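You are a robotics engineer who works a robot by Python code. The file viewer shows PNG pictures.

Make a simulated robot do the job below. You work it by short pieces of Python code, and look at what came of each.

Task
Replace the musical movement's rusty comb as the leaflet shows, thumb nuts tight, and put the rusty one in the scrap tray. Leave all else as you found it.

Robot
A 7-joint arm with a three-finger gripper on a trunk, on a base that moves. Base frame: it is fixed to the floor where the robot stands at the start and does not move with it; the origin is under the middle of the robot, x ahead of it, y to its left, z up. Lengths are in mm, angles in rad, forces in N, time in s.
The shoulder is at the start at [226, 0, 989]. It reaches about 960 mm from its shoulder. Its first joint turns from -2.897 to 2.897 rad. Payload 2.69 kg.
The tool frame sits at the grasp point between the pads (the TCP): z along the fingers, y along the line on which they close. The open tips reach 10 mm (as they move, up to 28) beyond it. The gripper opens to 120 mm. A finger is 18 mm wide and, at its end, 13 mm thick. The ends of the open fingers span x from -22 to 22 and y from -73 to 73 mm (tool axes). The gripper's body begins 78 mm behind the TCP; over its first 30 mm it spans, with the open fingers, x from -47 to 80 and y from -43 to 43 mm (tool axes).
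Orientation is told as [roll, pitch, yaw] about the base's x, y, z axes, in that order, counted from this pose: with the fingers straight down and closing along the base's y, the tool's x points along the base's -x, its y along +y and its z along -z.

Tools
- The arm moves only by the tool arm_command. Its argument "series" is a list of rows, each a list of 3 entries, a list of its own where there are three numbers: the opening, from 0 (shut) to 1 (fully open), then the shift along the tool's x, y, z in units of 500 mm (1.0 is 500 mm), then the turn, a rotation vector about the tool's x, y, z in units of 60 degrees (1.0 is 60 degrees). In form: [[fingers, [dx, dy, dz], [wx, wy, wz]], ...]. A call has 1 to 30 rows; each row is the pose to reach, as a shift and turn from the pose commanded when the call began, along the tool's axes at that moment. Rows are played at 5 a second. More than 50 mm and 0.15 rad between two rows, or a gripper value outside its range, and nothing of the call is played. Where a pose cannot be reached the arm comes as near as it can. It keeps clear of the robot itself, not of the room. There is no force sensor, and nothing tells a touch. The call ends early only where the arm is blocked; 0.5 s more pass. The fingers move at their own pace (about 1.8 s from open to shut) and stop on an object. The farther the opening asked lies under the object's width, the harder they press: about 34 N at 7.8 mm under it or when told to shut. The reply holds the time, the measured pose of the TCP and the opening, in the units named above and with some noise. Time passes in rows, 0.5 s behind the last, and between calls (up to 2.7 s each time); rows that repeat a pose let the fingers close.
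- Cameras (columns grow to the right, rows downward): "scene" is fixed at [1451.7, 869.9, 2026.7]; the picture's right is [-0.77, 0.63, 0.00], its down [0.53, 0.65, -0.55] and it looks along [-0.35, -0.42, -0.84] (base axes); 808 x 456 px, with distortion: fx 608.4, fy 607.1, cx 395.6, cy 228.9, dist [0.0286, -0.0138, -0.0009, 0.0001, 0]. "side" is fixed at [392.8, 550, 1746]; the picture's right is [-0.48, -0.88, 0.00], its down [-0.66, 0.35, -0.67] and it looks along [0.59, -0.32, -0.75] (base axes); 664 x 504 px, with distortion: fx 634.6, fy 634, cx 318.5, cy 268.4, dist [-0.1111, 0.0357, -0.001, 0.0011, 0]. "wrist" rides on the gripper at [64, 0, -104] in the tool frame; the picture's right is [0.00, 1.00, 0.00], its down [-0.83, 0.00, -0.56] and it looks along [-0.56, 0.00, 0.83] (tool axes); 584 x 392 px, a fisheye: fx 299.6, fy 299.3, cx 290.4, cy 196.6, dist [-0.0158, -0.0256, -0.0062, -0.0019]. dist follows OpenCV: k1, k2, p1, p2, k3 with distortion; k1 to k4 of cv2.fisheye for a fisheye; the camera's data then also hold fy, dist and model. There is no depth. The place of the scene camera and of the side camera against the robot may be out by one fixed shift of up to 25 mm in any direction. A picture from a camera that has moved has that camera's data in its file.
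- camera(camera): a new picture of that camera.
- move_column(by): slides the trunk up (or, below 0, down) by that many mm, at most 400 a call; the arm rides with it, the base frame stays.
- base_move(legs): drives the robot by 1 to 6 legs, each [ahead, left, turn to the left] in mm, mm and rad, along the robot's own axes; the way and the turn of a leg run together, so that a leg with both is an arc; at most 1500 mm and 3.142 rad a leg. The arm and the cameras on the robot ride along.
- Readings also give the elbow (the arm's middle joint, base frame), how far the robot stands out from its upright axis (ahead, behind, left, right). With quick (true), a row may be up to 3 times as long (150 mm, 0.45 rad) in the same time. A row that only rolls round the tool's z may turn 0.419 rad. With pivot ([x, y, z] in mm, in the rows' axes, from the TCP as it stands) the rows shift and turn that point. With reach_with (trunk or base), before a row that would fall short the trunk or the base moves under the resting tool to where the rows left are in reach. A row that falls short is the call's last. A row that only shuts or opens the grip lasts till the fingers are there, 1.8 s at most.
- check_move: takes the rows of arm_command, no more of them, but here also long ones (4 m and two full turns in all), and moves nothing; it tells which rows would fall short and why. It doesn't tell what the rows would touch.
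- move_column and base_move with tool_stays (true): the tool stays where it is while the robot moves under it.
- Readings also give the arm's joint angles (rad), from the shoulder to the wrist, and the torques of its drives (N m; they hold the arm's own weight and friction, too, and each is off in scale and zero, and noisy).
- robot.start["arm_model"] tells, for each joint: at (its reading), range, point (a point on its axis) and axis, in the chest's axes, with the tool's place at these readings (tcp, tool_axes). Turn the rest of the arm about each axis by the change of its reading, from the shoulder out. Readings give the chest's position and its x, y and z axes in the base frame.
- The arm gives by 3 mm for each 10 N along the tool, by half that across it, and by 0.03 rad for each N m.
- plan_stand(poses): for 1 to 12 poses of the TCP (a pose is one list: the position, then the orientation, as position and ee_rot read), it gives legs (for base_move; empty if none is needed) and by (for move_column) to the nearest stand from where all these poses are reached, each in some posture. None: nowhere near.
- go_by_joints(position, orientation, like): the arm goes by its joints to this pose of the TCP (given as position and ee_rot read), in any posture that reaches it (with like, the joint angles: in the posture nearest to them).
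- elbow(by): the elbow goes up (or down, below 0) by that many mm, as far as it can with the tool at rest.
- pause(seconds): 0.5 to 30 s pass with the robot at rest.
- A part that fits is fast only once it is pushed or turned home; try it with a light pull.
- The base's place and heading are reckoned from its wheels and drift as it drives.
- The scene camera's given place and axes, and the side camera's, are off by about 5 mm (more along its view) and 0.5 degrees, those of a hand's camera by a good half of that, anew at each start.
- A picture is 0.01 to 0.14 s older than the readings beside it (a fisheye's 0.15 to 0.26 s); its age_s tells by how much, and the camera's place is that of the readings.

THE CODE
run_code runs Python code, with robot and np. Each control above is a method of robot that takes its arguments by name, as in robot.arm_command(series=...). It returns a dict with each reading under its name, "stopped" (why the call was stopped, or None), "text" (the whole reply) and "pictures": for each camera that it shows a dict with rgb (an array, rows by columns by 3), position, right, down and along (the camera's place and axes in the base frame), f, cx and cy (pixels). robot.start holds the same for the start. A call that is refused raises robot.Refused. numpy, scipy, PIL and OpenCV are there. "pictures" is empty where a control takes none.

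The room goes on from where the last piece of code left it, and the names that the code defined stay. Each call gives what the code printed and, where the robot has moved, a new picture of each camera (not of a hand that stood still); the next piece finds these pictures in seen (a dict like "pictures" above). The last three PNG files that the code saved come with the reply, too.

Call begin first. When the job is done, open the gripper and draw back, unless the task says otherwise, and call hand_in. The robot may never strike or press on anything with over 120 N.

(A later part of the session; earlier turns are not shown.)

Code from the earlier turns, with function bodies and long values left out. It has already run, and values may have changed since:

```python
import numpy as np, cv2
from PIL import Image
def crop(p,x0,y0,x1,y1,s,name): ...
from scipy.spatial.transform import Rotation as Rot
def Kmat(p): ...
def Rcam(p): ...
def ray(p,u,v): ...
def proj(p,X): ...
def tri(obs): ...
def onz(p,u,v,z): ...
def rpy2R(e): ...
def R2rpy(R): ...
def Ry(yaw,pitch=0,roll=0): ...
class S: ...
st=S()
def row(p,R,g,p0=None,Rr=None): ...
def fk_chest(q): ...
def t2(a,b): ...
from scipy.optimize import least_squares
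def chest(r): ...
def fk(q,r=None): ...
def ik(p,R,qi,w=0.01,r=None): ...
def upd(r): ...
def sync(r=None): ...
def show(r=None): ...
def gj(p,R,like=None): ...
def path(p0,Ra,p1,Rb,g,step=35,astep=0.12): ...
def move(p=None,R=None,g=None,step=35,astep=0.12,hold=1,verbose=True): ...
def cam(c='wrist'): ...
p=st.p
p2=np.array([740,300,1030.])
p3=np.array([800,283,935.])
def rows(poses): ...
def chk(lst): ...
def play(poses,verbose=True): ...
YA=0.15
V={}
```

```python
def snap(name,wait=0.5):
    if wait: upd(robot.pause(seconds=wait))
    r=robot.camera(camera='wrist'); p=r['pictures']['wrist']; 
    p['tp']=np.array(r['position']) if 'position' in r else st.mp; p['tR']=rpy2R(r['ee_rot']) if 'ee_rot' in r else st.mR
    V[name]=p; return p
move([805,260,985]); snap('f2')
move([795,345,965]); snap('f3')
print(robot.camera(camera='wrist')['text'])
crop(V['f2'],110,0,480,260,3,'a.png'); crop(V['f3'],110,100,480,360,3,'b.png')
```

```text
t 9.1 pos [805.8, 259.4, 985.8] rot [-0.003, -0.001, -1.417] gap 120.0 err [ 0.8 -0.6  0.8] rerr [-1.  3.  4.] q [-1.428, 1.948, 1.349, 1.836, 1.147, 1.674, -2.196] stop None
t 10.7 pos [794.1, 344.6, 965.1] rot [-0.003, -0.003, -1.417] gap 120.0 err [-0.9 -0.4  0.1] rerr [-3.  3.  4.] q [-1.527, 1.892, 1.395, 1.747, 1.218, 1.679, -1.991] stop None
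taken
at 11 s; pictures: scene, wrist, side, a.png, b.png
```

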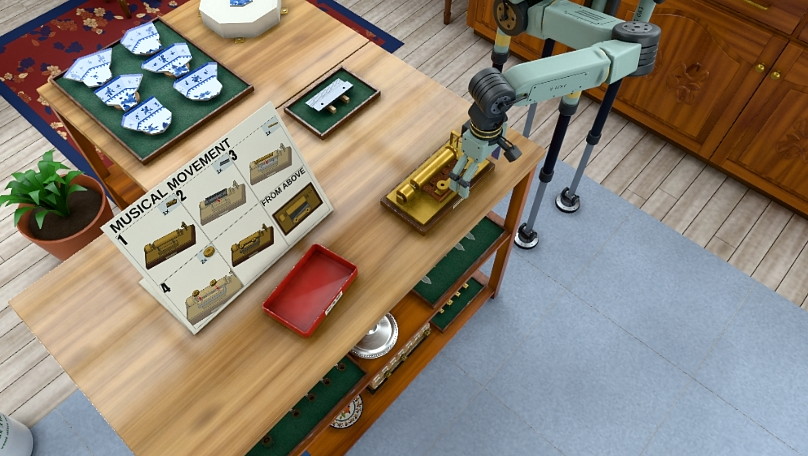

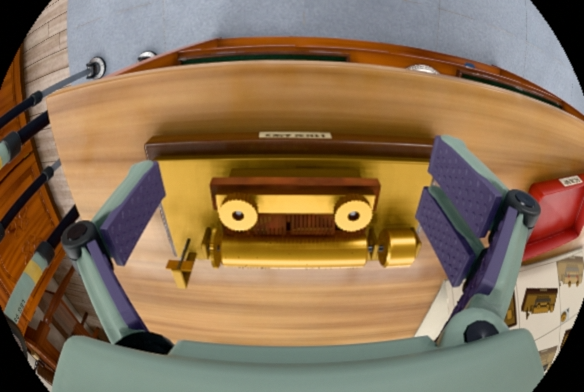

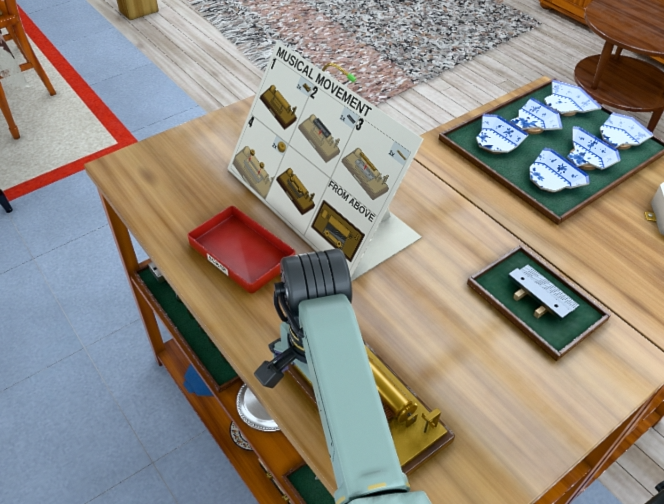

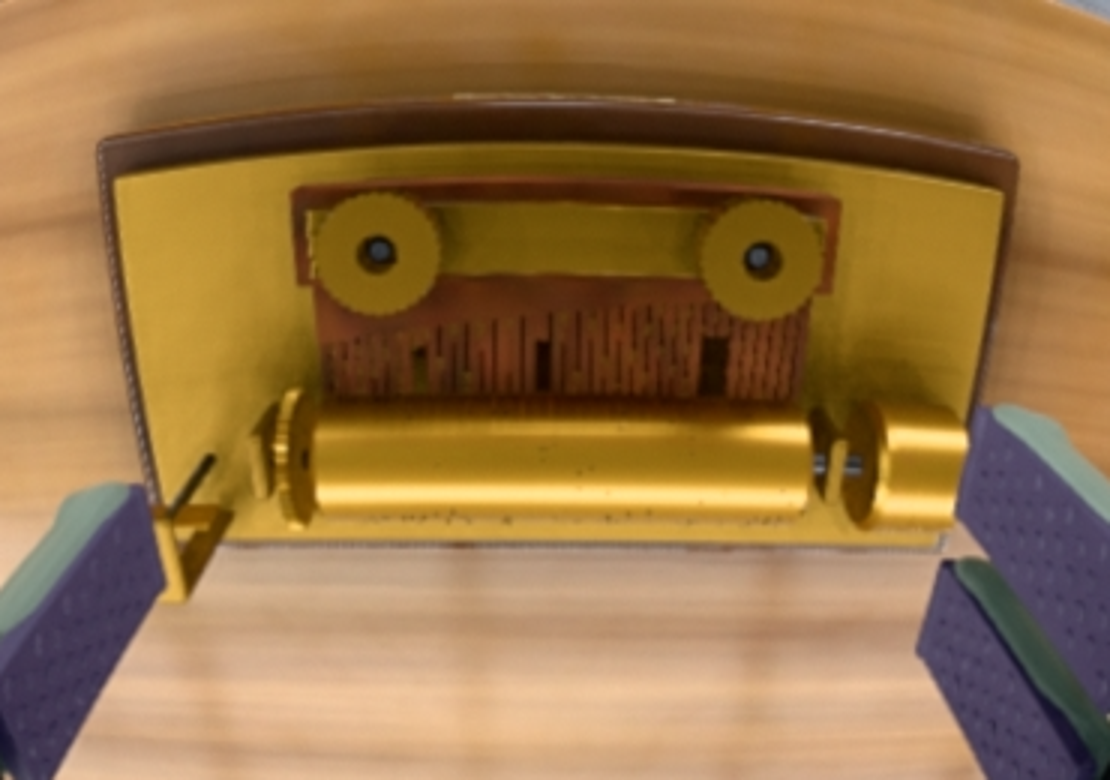

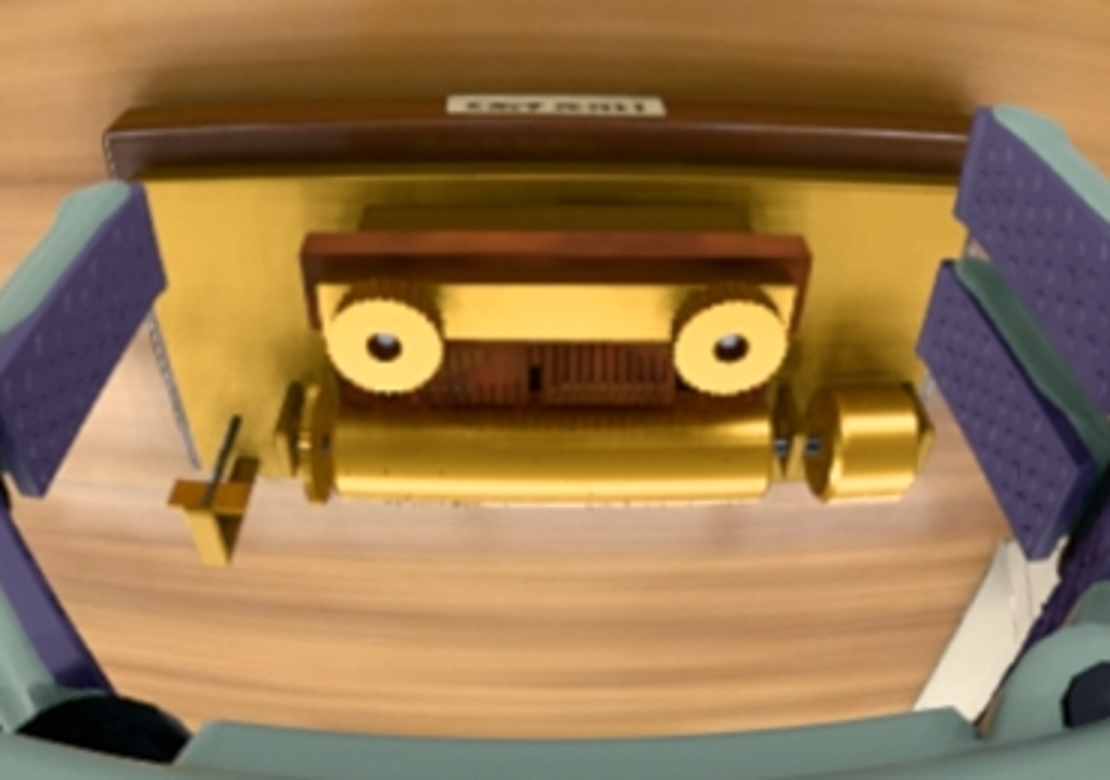

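```python
def Rt(yaw,tilt): # tilt>0: fingers lean away from the camera side
    return Ry(yaw)@Rot.from_euler('y',-tilt).as_matrix()
Rf=Rt(YA-np.pi/2,0.8); print(Rf)
tp=np.array([790,345,935.])
chk([((790,370,975),Rf),(tp,Rf)])
move([790,370,975],Rf); move(tp,Rf); snap('f4')
im=Image.fromarray(V['f4']['rgb'][::-1,::-1].copy()); crop(np.array(im),110,60,480,320,3,'a.png')
for i in range(5):
    r=robot.pause(seconds=0.5); print(r['position'],r['ee_rot'],r['finger_gap'],r['joint angles'],r['joint torques'],r['chest position'])
print(robot.camera(camera='wrist').keys())
```

```text
[[-0.1   0.99  0.11]
 [ 0.69  0.15 -0.71]
 [-0.72  0.   -0.7 ]]
every row is in reach
t 13.2 pos [790.6, 370.7, 976.0] rot [0.009, -0.8, -1.425] gap 120.0 err [0.6 0.7 1. ] rerr [ 1. -6.  2.] q [-1.557, 1.58, 1.29, 1.351, 0.798, 1.799, -1.728] stop None
t 14.0 pos [788.7, 345.8, 935.5] rot [0.009, -0.8, -1.424] gap 120.0 err [-1.3  0.8  0.5] rerr [ 1. -6.  3.] q [-1.587, 1.497, 1.319, 1.475, 0.859, 1.721, -1.754] stop None
[788.6, 345.9, 935.9] [0.007, -0.801, -1.423] 120.0 [-1.587, 1.497, 1.319, 1.473, 0.859, 1.723, -1.756] [0.34, 13.76, -15.37, 2.05, -1.11, -0.51, 0.04] [292.1, 69.6, 1033.8]
[788.6, 345.9, 935.9] [0.007, -0.801, -1.423] 120.0 [-1.587, 1.497, 1.319, 1.473, 0.859, 1.723, -1.756] [-0.1, 13.7, -15.32, 2.66, -1.09, -0.56, 0.0] [292.1, 69.6, 1033.8]
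[788.6, 345.9, 935.9] [0.007, -0.801, -1.423] 120.0 [-1.587, 1.497, 1.319, 1.473, 0.859, 1.723, -1.756] [0.11, 13.55, -15.33, 2.62, -1.14, -0.55, -0.01] [292.1, 69.6, 1033.8]
[788.6, 345.9, 935.9] [0.007, -0.801, -1.423] 120.0 [-1.587, 1.497, 1.319, 1.473, 0.859, 1.723, -1.756] [0.14, 13.56, -15.21, 2.96, -1.12, -0.5, 0.04] [292.1, 69.6, 1033.8]
[788.6, 345.9, 935.9] [0.007, -0.801, -1.423] 120.0 [-1.587, 1.497, 1.319, 1.473, 0.859, 1.723, -1.756] [0.02, 13.36, -15.51, 2.59, -1.1, -0.49, -0.05] [292.1, 69.6, 1033.8]
dict_keys(['stopped', 'text', 'taken', 'pictures'])
at 17 s; pictures: scene, wrist, side, a.png
```

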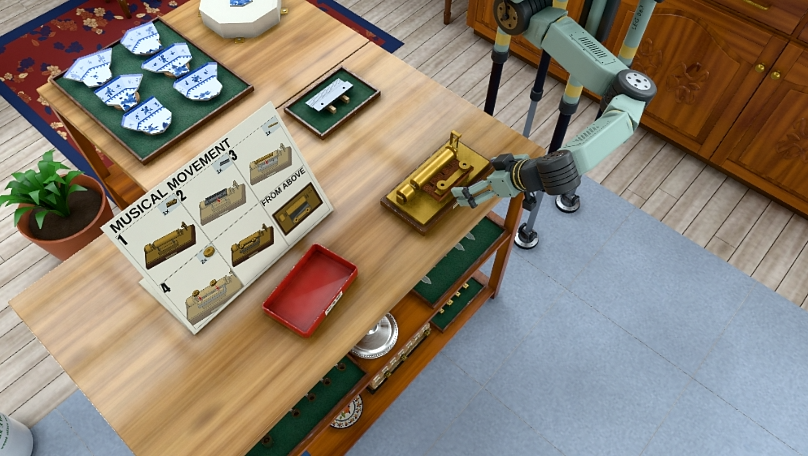

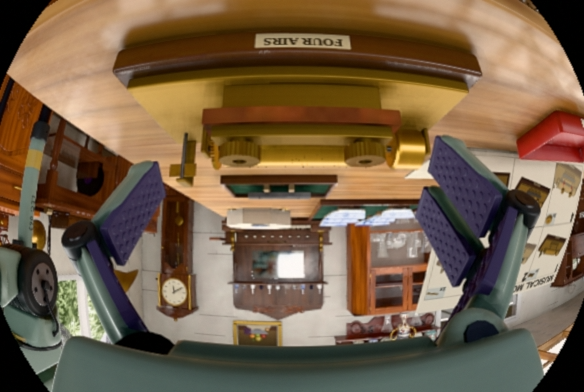

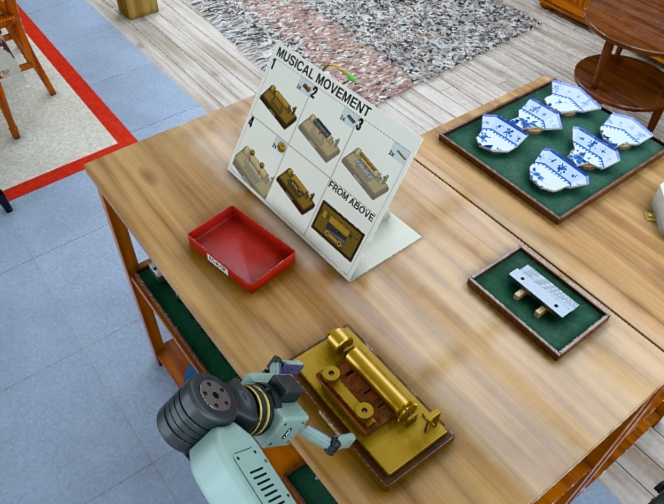

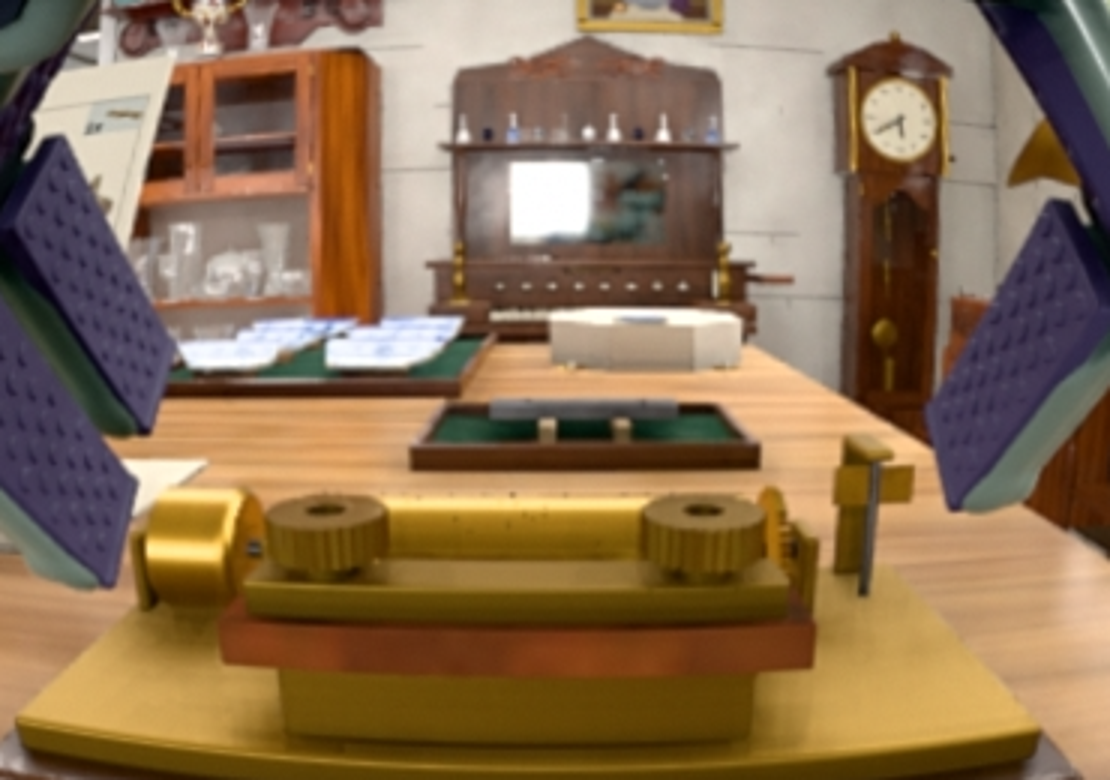

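```python
move([790,380,1020],Rt(YA-np.pi/2,0.5))
Rl=Rt(-0.85,0.45)
tp=np.array([1090,290,1060.])
chk([((900,380,1050),Rl),(tp,Rl)])
move([900,380,1050],Rl); move(tp,Rl); p=snap('l1'); print(p['position'],p['along'])
def rect(p,O,ex,ey,w,h,s,name=None,interp=cv2.INTER_CUBIC):
    # plane picture: origin O top-left, ex right, ey down, w,h in mm, s px/mm
    xs=(np.arange(int(w*s))+.5)/s; ys=(np.arange(int(h*s))+.5)/s
    X=np.array(O,float)+xs[None,:,None]*np.array(ex)+ys[:,None,None]*np.array(ey)
    uv=proj(p,X.reshape(-1,3)).reshape(len(ys),len(xs),2).astype(np.float32)
    im=cv2.remap(p['rgb'],uv[...,0],uv[...,1],interp)
    if name: Image.fromarray(im).save(name)
    return im
TL=np.array([1477.57,59.86,1105.88]);TR=np.array([1067.3,-11.09,1105.88]);BR=np.array([1042.43,134.61,847.51])
ex=(TR-TL)/np.linalg.norm(TR-TL); ey=(BR-TR)/np.linalg.norm(BR-TR)
_=rect(p,TL-20*ex-20*ey,ex,ey,460,340,3,'a.png')
```

```text
t 18.3 pos [788.9, 379.9, 1021.0] rot [0.0, -0.502, -1.419] gap 120.0 err [-1.1 -0.1  1. ] rerr [-2. -0.  2.] q [-1.546, 1.794, 1.314, 1.374, 0.876, 1.808, -1.744] stop None
would fall short: row 2 (row 2: the arm is stretched; short by 21.0 mm and 0.0 rad; no clear posture reaches the last pose from here; it does with the base 100.0 mm ahead and 0.0 to the left; it does with the tool turned by [0.314, -0.349, 0.227] rad about the base axes; with reach_with the robot looks for a place from which the rows are in reach)
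t 20.0 pos [899.8, 380.9, 1051.4] rot [0.002, -0.447, -0.848] gap 120.0 err [-0.2  0.9  1.4] rerr [3. 1. 3.] q [-1.377, 1.925, 1.408, 1.222, 0.929, 1.557, -2.251] stop None
t 22.0 pos [1069.3, 298.2, 1060.2] rot [0.0, -0.448, -0.849] gap 120.0 err [-20.7   8.2   0.2] rerr [2. 1. 1.] q [-0.618, 1.918, 1.581, 0.288, 1.045, 1.696, -2.077] stop None
[ 999.9  374.7 1125.2] [ 0.57 -0.64 -0.51]
at 22 s; pictures: scene, wrist, side, a.png
```

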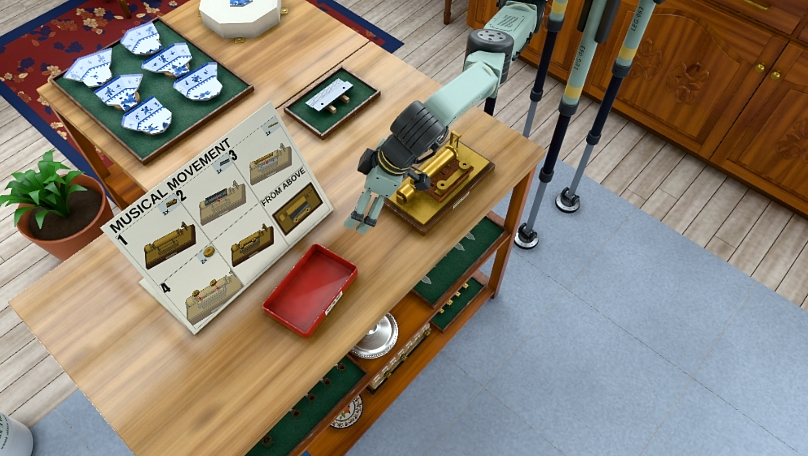

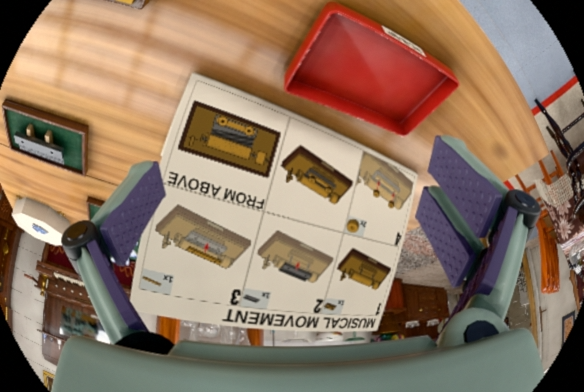

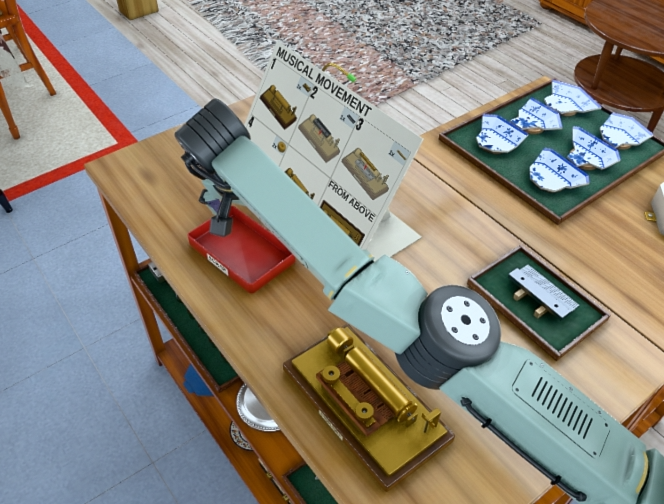

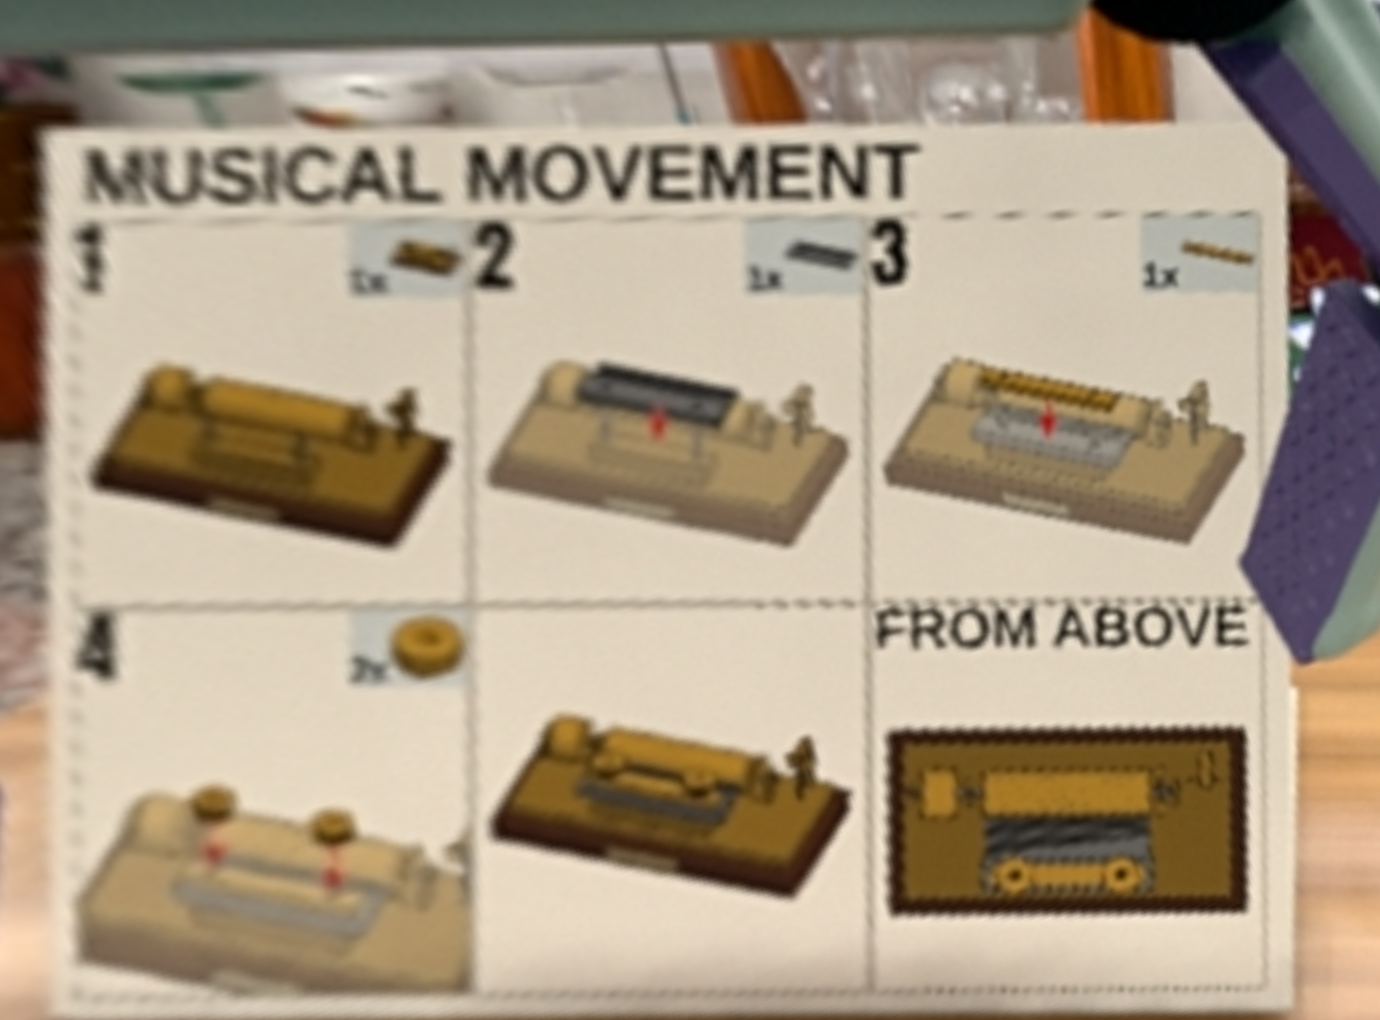

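```python
sync()
move([880,340,1040],Rt(-1.2,0.2))
print(st.last['elbow'])
Rc=Ry(YA-np.pi/2)
chk([((830,100,1020),Rc),((835,-130,960),Rc)])
```

```text
t 24.3 pos [881.5, 338.7, 1038.6] rot [0.002, -0.2, -1.198] gap 120.0 err [ 1.5 -1.3 -1.4] rerr [ 1. -2.  2.] q [-1.309, 1.986, 1.445, 1.318, 1.011, 1.691, -2.051] stop None
[511.7, 374.9, 1181.0]
every row is in reach
at 24 s; pictures: scene, wrist, side
```

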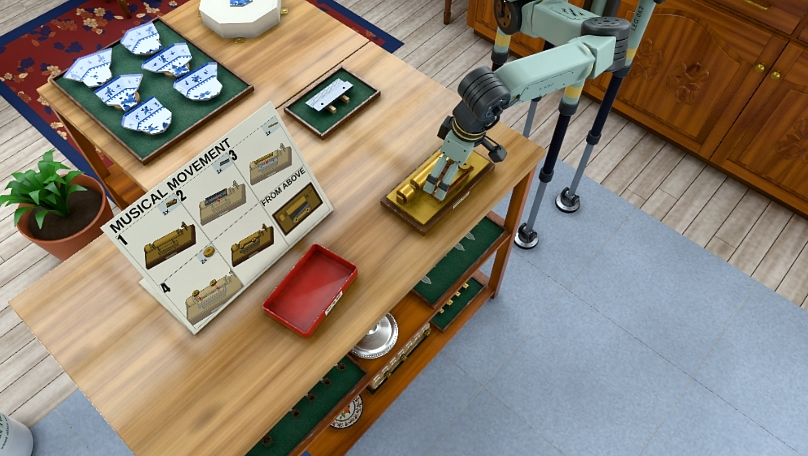

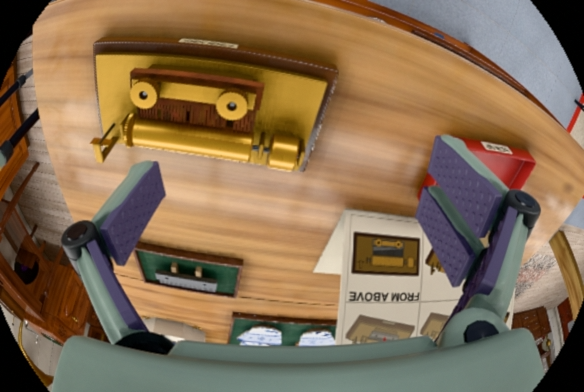

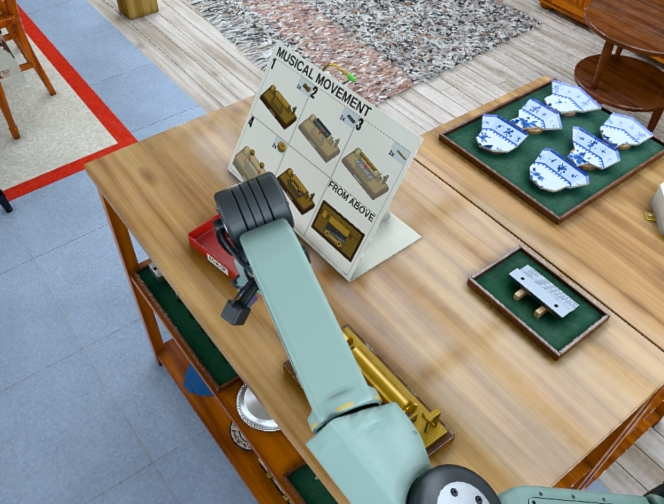

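```python
move([830,150,1030],Ry(-1.6))
move([835,-120,950],Ry(-1.75)); snap('c1')
move([820,-145,930],Ry(YA-np.pi)); snap('c2')
crop(V['c1'],140,20,440,240,3.5,'a.png'); crop(V['c2'],140,20,440,300,3.5,'b.png')
```

```text
t 26.2 pos [832.1, 150.3, 1028.0] rot [0.001, -0.003, -1.598] gap 120.0 err [ 2.1  0.3 -2. ] rerr [-3. -1.  2.] q [-1.192, 1.991, 1.271, 1.803, 1.087, 1.737, -2.26] stop None
t 28.6 pos [834.7, -119.8, 949.4] rot [0.0, 0.003, -1.747] gap 120.0 err [-0.3  0.2 -0.6] rerr [ 3. -1.  3.] q [-0.545, 1.951, 1.471, 1.787, 1.18, 1.585, -2.656] stop None
t 31.6 pos [819.8, -146.8, 930.4] rot [0.007, 0.0, -2.993] gap 120.0 err [-0.2 -1.8  0.4] rerr [-7. -1. -1.] q [-0.483, 1.815, 1.405, 1.824, 1.292, 1.658, -1.522] stop None
at 32 s; pictures: scene, wrist, side, a.png, b.png
```

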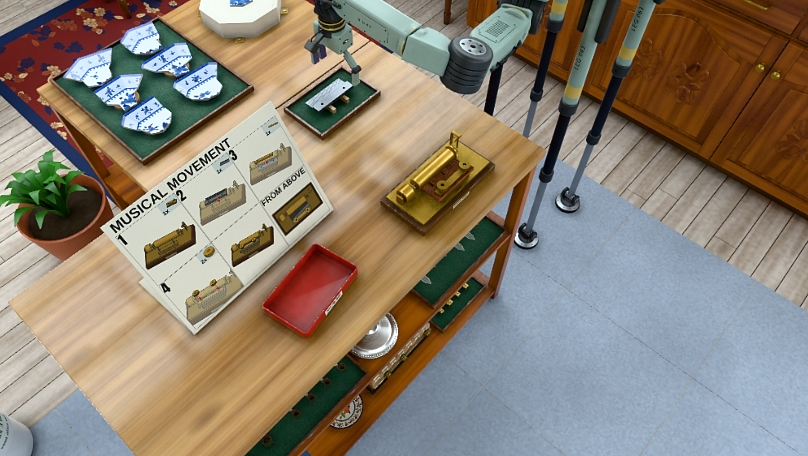

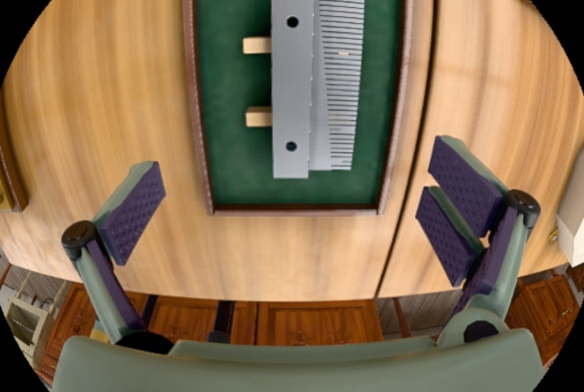

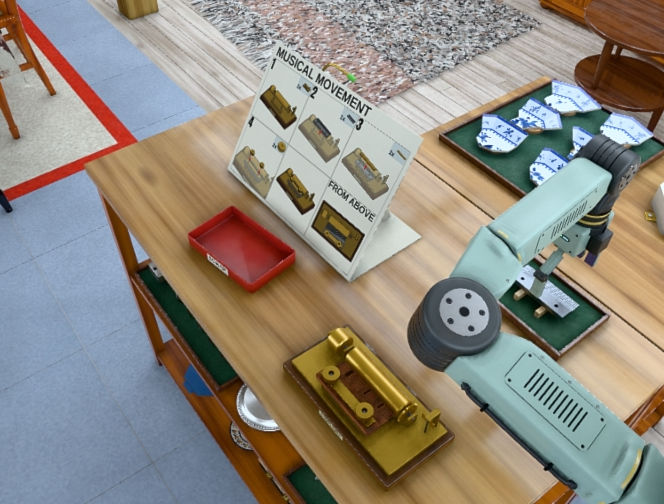

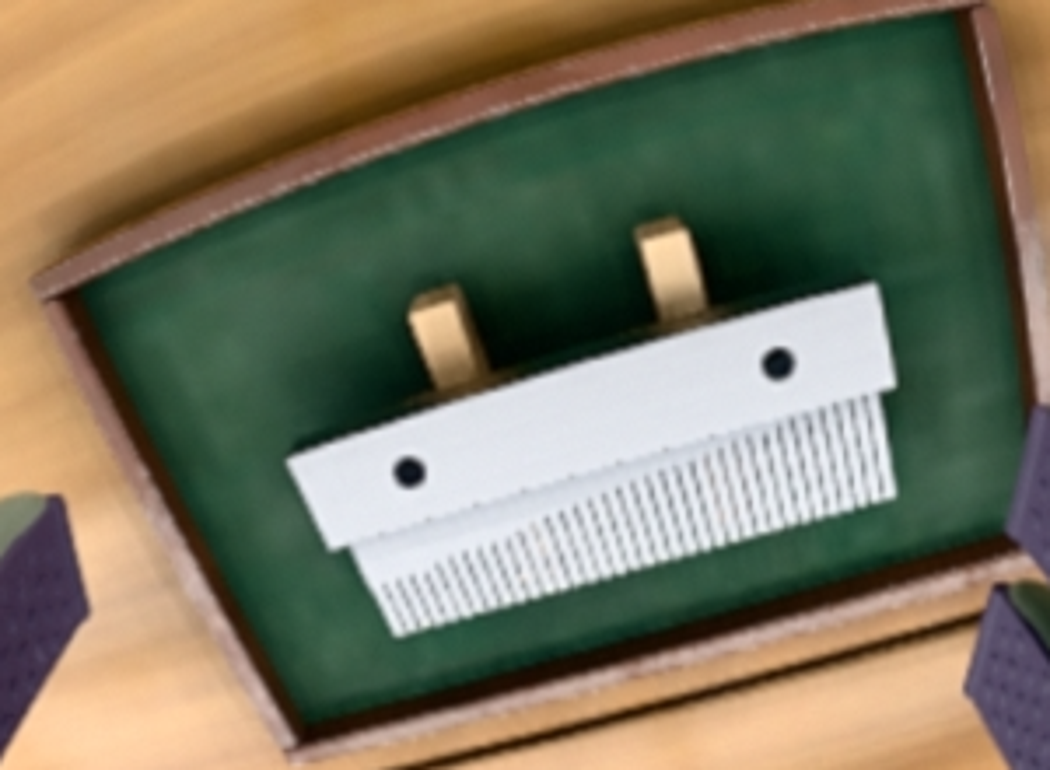

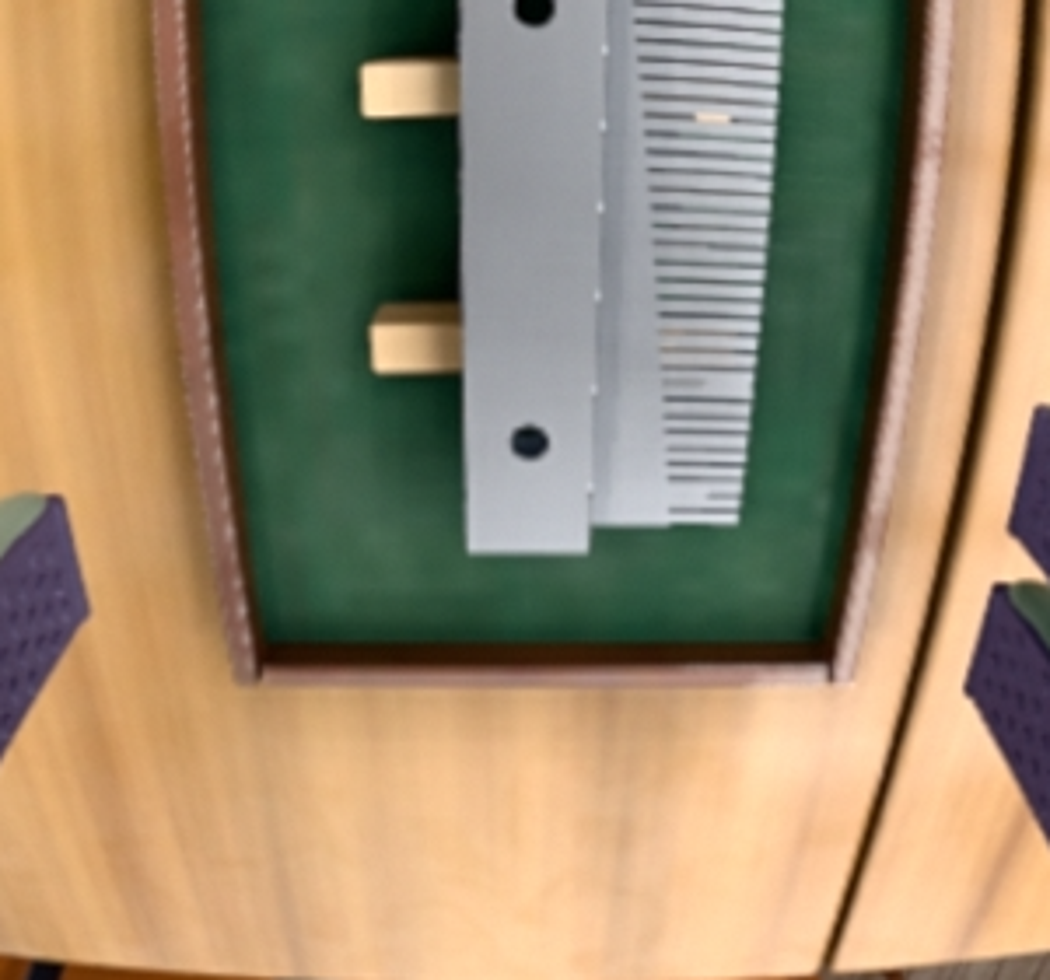

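```python
C=np.array([836.,-138,878])
def viewpose(C,yaw,tilt,d,off=(0,0)):
    R=Rt(yaw,tilt); return C-R@np.array([off[0],off[1],d]),R
k=3
for yaw,tilt,d,off in [(-2.99,0,60,(-25,0)),(-3.7,0,120,(-40,20)),(-4.56,0,55,(0,0)),(-4.56,0.5,70,(-10,0)),(-5.3,0,100,(-30,-20)),(-6.13,0,55,(-20,0)),(-6.13,0.4,130,(-30,0))]:
    p_,R_=viewpose(C,yaw,tilt,d,off); move(p_,R_); snap('c%d'%k); k+=1
R_=Rt(-6.13,0.85); p_=np.array([740,-165,925.])
chk([(p_,R_)])
ims=[cv2.resize(V['c%d'%i]['rgb'],None,fx=.75,fy=.75) for i in range(2,10)]
Image.fromarray(np.vstack([np.hstack(ims[:3]),np.hstack(ims[3:6]),np.hstack(ims[6:]+[ims[0]*0])])).save('a.png')
```

```text
t 33.1 pos [860.5, -134.2, 937.2] rot [0.005, 0.0, -2.991] gap 120.0 err [-0.21  0.02 -0.8 ] rerr [-5. -1. -1.] q [-0.469, 1.817, 1.419, 1.691, 1.304, 1.682, -1.407] stop None
t 35.3 pos [881.5, -142.4, 996.9] rot [0.003, 0.001, 2.584] gap 120.0 err [ 0.98 -0.17 -1.1 ] rerr [-3.  1.  1.] q [-0.389, 1.836, 1.319, 1.522, 1.309, 1.824, -0.644] stop None
t 38.0 pos [836.6, -138.8, 933.0] rot [-0.006, 0.002, 1.723] gap 120.0 err [ 0.6 -0.8  0. ] rerr [-1. -6. -0.] q [-0.48, 1.791, 1.389, 1.78, 1.323, 1.695, 0.084] stop None
t 40.0 pos [843.6, -179.9, 934.8] rot [0.002, -0.5, 1.724] gap 120.0 err [ 1.17 -0.06  0.16] rerr [-0.  2.  2.] q [-0.037, 1.922, 1.709, 1.374, 1.258, 2.009, 0.126] stop None
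t 42.8 pos [803.7, -151.6, 977.8] rot [-0.006, 0.003, 0.985] gap 120.0 err [ 0.98  0.28 -0.2 ] rerr [-6. -3.  2.] q [-0.461, 1.84, 1.302, 1.813, 1.243, 1.749, 0.738] stop None
t 45.2 pos [817.5, -142.0, 932.4] rot [-0.004, -0.002, 0.149] gap 120.0 err [ 1.27 -0.95 -0.6 ] rerr [-4. -3. -4.] q [-0.482, 1.756, 1.354, 1.838, 1.335, 1.723, 1.597] stop None
t 47.1 pos [759.6, -150.6, 986.3] rot [-0.003, -0.404, 0.154] gap 120.0 err [ 0.94 -0.66  0.24] rerr [-2. -4. -0.] q [-0.492, 1.957, 1.255, 2.169, 1.464, 1.717, 1.279] stop None
every row is in reach
at 48 s; pictures: scene, wrist, side, a.png
```

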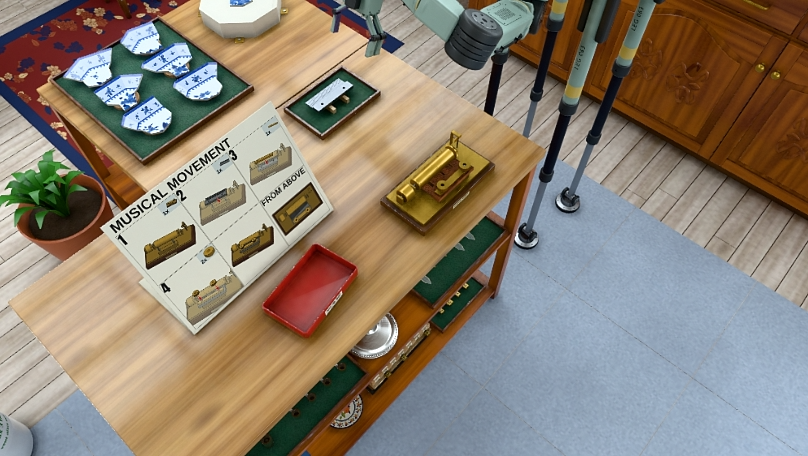

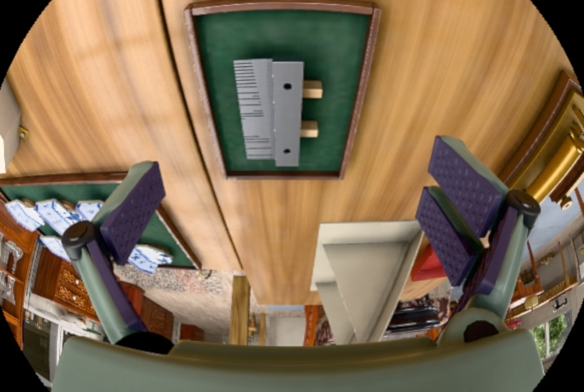

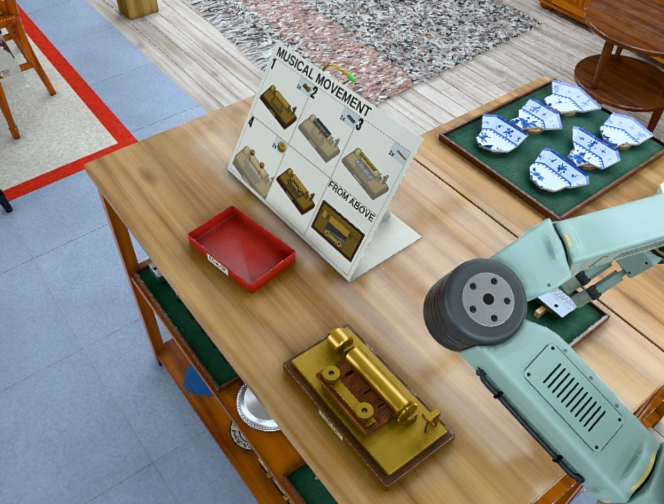

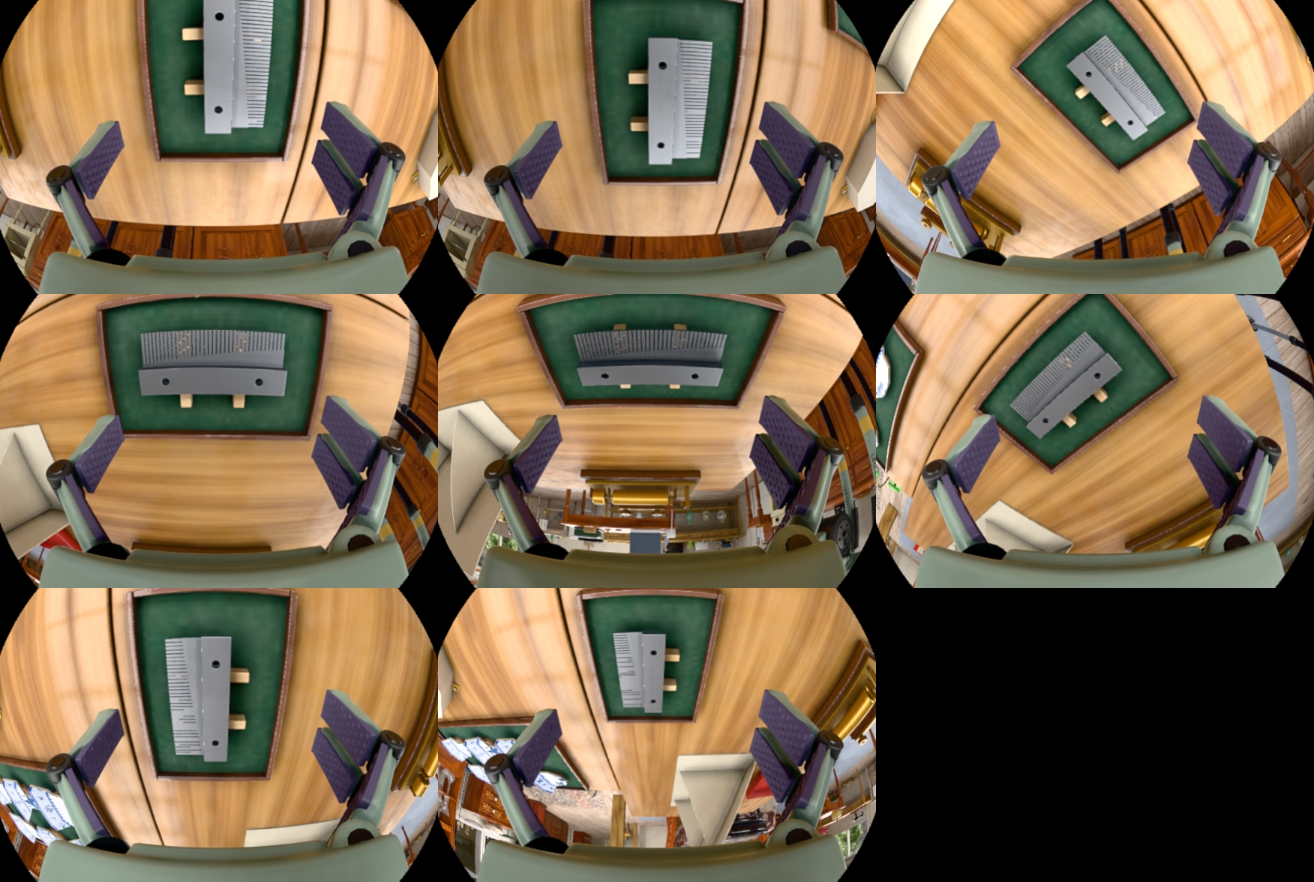

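```python
move([760,-160,915],Rt(-6.13,0.75)); snap('c10')
crop(V['c10']['rgb'][::-1,::-1].copy(),200,170,400,320,5,'a.png')
def darkblob(p,uv,rad=9):
    g=p['rgb'].astype(float).mean(2); u,v=int(round(uv[0])),int(round(uv[1]))
    # find darkest small disc surrounded by bright
    gb=cv2.GaussianBlur(g,(0,0),1.5)-cv2.morphologyEx(cv2.GaussianBlur(g,(0,0),1.0),cv2.MORPH_CLOSE,cv2.getStructuringElement(cv2.MORPH_ELLIPSE,(17,17)))
    y0=max(0,v-rad);x0=max(0,u-rad)
    w=gb[y0:v+rad+1,x0:u+rad+1]; j=np.unravel_index(w.argmin(),w.shape); v,u=y0+j[0],x0+j[1]
    R_=10; w=g[v-R_:v+R_+1,u-R_:u+R_+1]; W=cv2.resize(w,None,fx=4,fy=4,interpolation=cv2.INTER_CUBIC)
    lo=w[R_-1:R_+2,R_-1:R_+2].min(); hi=lo-gb[v,u]
    n,lab=cv2.connectedComponents((W<(lo+hi)/2).astype(np.uint8)); m=lab==lab[R_*4+2,R_*4+2]
    yy,xx=np.nonzero(m); return np.array([u-R_+(xx.mean()+.5)/4-.5,v-R_+(yy.mean()+.5)/4-.5]),m.sum()/16
H0=np.array([[875.8,-134,878],[797.3,-144.6,878]])
OBS=[]
for i in range(1,10):
    p=V['c%d'%i]
    for j in range(2):
        uv=proj(p,H0[j])[0]; c,a=darkblob(p,uv,14); OBS.append(('c%d'%i,j,c)); print(i,j,uv,c,a)
```

```text
t 48.7 pos [761.0, -160.2, 914.3] rot [0.002, -0.753, 0.153] gap 120.0 err [ 1.  -0.2 -0.7] rerr [ 2. -3.  1.] q [-0.342, 1.96, 1.541, 2.377, 1.89, 1.751, 0.962] stop None
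1 0 [359.84 134.71] [361.87 123.52] 59.9375
1 1 [242.73 167.69] [256.54 154.54] 55.375
2 0 [283.51  34.74] [292.22  21.76] 95.5625
2 1 [281.6  171.78] [279.51 171.23] 137.4375
3 0 [292.61 109.08] [273.95 117.09] 116.5
3 1 [289.66 220.56] [302.01 236.66] 188.5
4 0 [282.76 116.61] [284.75 130.95] 155.875
4 1 [341.45 184.55] [355.35 201.44] 148.8125
5 0 [220.53 134.31] [220.5  116.53] 60.4375
5 1 [358.87 137.51] [348.08 139.31] 125.1875
6 0 [228.08 142.35] [230.34 141.39] 159.0
6 1 [353.86 144.44] [367.92 142.77] 180.8125
7 0 [227.67 181.05] [225.54 168.54] 30.375
7 1 [304.45 117.94] [294.8  108.43] 35.75
8 0 [287.93 220.51] [286.78 206.41] 42.0
8 1 [290.41 103.64] [287.38 101.38] 70.75
9 0 [288.49 166.96] [291.51 170.87] 222.0625
9 1 [290.32 100.6 ] [287.18  85.94] 30.9375
at 49 s; pictures: scene, wrist, side, a.png
```

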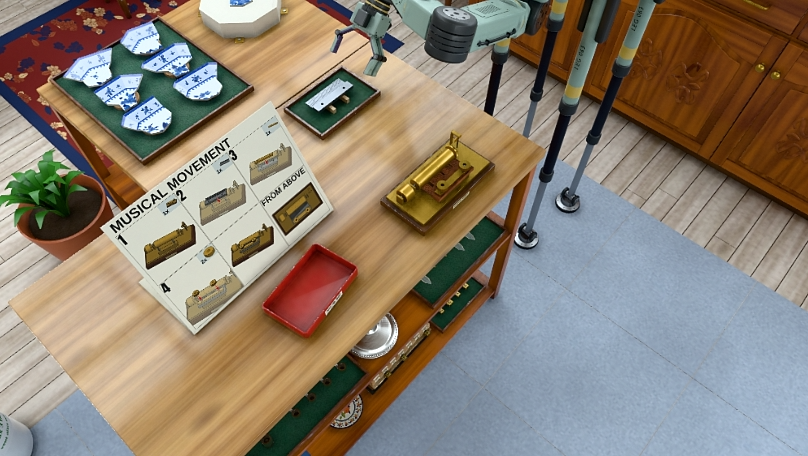

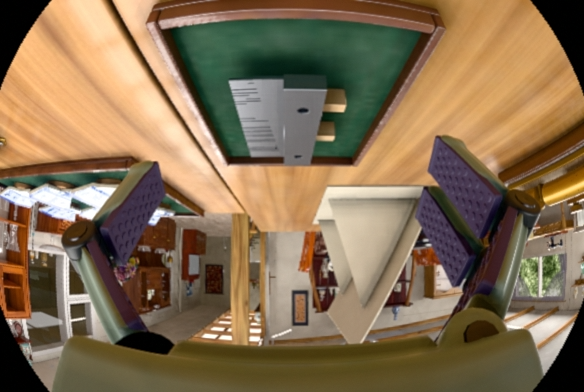

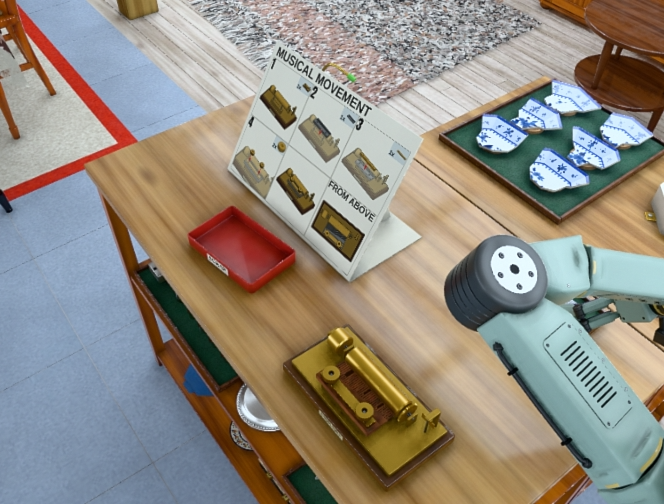

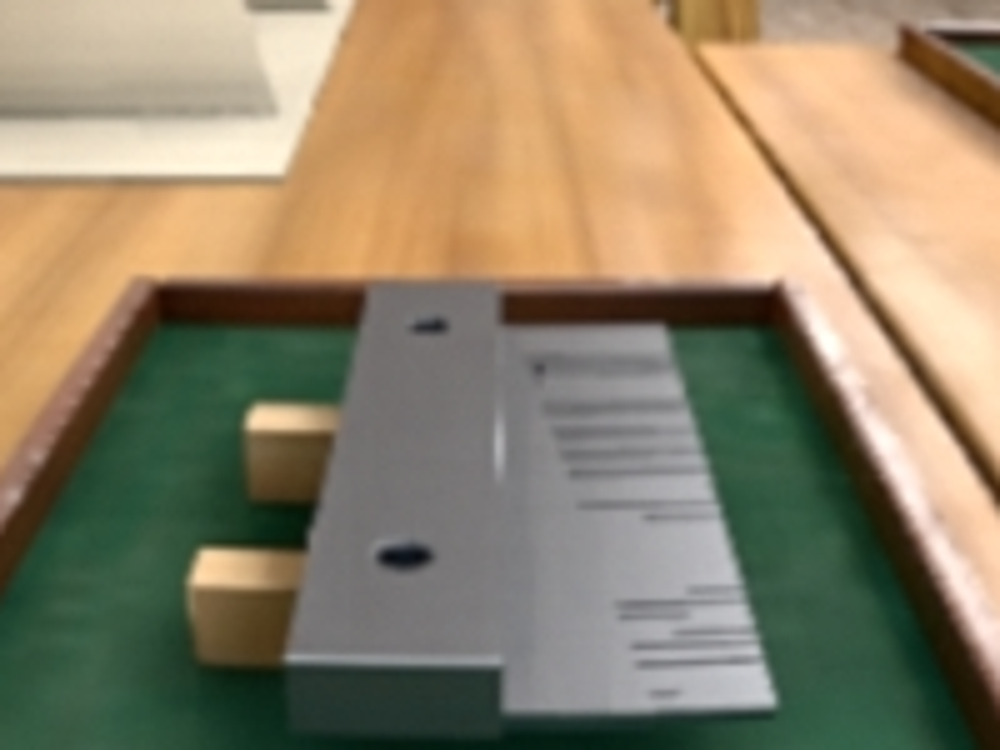

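```python
H0=np.array([tri([(V['c1'],361.87,123.52),(V['c2'],292.22,21.76),(V['c8'],286.78,206.41),(V['c5'],220.5,116.53)])[0],tri([(V['c1'],256.54,154.54),(V['c7'],294.8,108.43),(V['c9'],287.18,85.94),(V['c2'],291,146.3)])[0]])
print(H0)
OBS=[]
for i in range(1,11):
    p=V['c%d'%i]
    for j in range(2):
        uv=proj(p,H0[j])[0]; c,a=darkblob(p,uv,5); print(i,j,uv,c,a)
        if a<110: OBS.append(('c%d'%i,j,c))
# nominal mount from the pictures
p=V['c3']; print(p['tR'].T@(p['position']-p['tp']), p['tR'].T@Rcam(p))
```

```text
[[ 882.34 -135.95  853.28]
 [ 803.06 -148.03  852.42]]
1 0 [361.75 123.11] [361.87 123.52] 59.9375
1 1 [256.1  154.12] [256.54 154.54] 55.375
2 0 [289.25  23.05] [292.22  21.76] 95.5625
2 1 [288.71 146.22] [290.86 145.92] 77.6875
3 0 [296.78  88.91] [299.04  86.99] 77.5625
3 1 [295.18 194.12] [296.72 193.41] 49.125
4 0 [281.17 100.15] [283.16  98.33] 28.6875
4 1 [337.88 164.14] [338.81 163.12] 26.0625
5 0 [219.12 116.34] [220.5  116.49] 53.6875
5 1 [343.75 116.17] [344.92 117.06] 62.25
6 0 [223.08 111.25] [222.19 109.03] 41.875
6 1 [342.73 110.52] [342.06 109.36] 43.6875
7 0 [225.85 168.56] [225.54 168.54] 30.375
7 1 [294.69 107.99] [294.8  108.43] 35.75
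8 0 [284.41 206.34] [286.79 206.41] 41.625
8 1 [283.72 100.31] [287.38 101.38] 70.75
9 0 [285.79 151.69] [286.58 150.62] 12.1875
9 1 [285.19  86.4 ] [287.17  85.97] 32.6875
10 0 [296.71 157.62] [297.09 156.1 ] 5.8125
10 1 [300.02 110.72] [302.42 110.01] 30.6875
[  64.67    0.53 -104.06] [[ 0.   -0.83 -0.55]
 [ 1.    0.    0.  ]
 [-0.   -0.55  0.83]]
at 49 s; pictures: none, as the robot has not moved
```

```python
def corr(p,x):
    q=dict(p); Rc=Rcam(p); q['position']=np.array(p['position'])+Rc@x[:3]; R2=Rc@Rot.from_rotvec(x[3:6]).as_matrix()
    q['right'],q['down'],q['along']=R2.T; return q
def fit(OBS,H0,prior=True):
    def f(x):
        H=x[6:].reshape(-1,3); res=[proj(corr(V[n],x),H[j])[0]-c for n,j,c in OBS]
        return np.r_[np.concatenate(res)/0.4,x[:3]/3,x[3:6]/0.005]
    s=least_squares(f,np.r_[np.zeros(6),H0.ravel()],x_scale=np.r_[1,1,1,.003,.003,.003,np.ones(H0.size)])
    return s
s=fit(OBS,H0); XC=s.x[:6]; print(XC[:3],XC[3:]*1000,s.x[6:].reshape(-1,3)); 
print((s.fun[:-6]*0.4).reshape(-1,4)); print(np.sqrt(np.diag(np.linalg.inv(s.jac.T@s.jac)))*np.r_[1,1,1,1000,1000,1000,np.ones(6)])
for i in range(1,11):
    p=V['c%d'%i]; print(p['tR'].T@(p['position']-p['tp']), Rot.from_matrix(p['tR'].T@Rcam(p)).as_rotvec()*1000)
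```

```text
[-2.12 -1.9   1.33] [-3.86  3.32  7.74] [[ 883.1  -136.42  850.57]
 [ 803.51 -147.58  850.7 ]]
[[ 2.02 -0.67  1.55 -0.71]
 [-0.51  0.42 -0.88 -0.12]
 [ 0.18  0.78 -0.23  0.2 ]
 [-1.16  0.48 -0.57  0.41]
 [-0.6  -0.74 -0.28 -0.38]
 [ 1.18  0.16  1.49  0.39]
 [ 0.69 -0.09  0.8   0.3 ]
 [-1.19  0.01 -1.33  0.03]
 [-0.58  0.04 -0.71  0.14]
 [ 0.11 -0.36  0.06 -0.17]]
[0.46 0.55 0.88 2.16 2.17 3.08 0.26 0.18 0.39 0.16 0.13 0.35]
[  62.57   -1.34 -102.28] [-464.06 -461.34 1515.52]
[  64.1    -0.85 -103.01] [-461.24 -460.38 1516.94]
[  64.67    0.53 -104.06] [-460.86 -458.85 1518.82]
[  63.9     1.07 -101.23] [-461.67 -460.65 1518.7 ]
[  63.65    0.75 -102.48] [-462.1  -459.66 1518.15]
[  64.95   -0.28 -101.79] [-464.85 -460.01 1515.54]
[  65.79   -0.49 -101.8 ] [-463.17 -461.38 1515.73]
[  65.1     0.53 -101.93] [-461.83 -461.32 1516.85]
[  66.87    0.03 -102.65] [-462.72 -457.44 1516.82]
[  66.32   -0.43 -102.74] [-463.73 -463.12 1517.92]
at 49 s; pictures: none, as the robot has not moved
```

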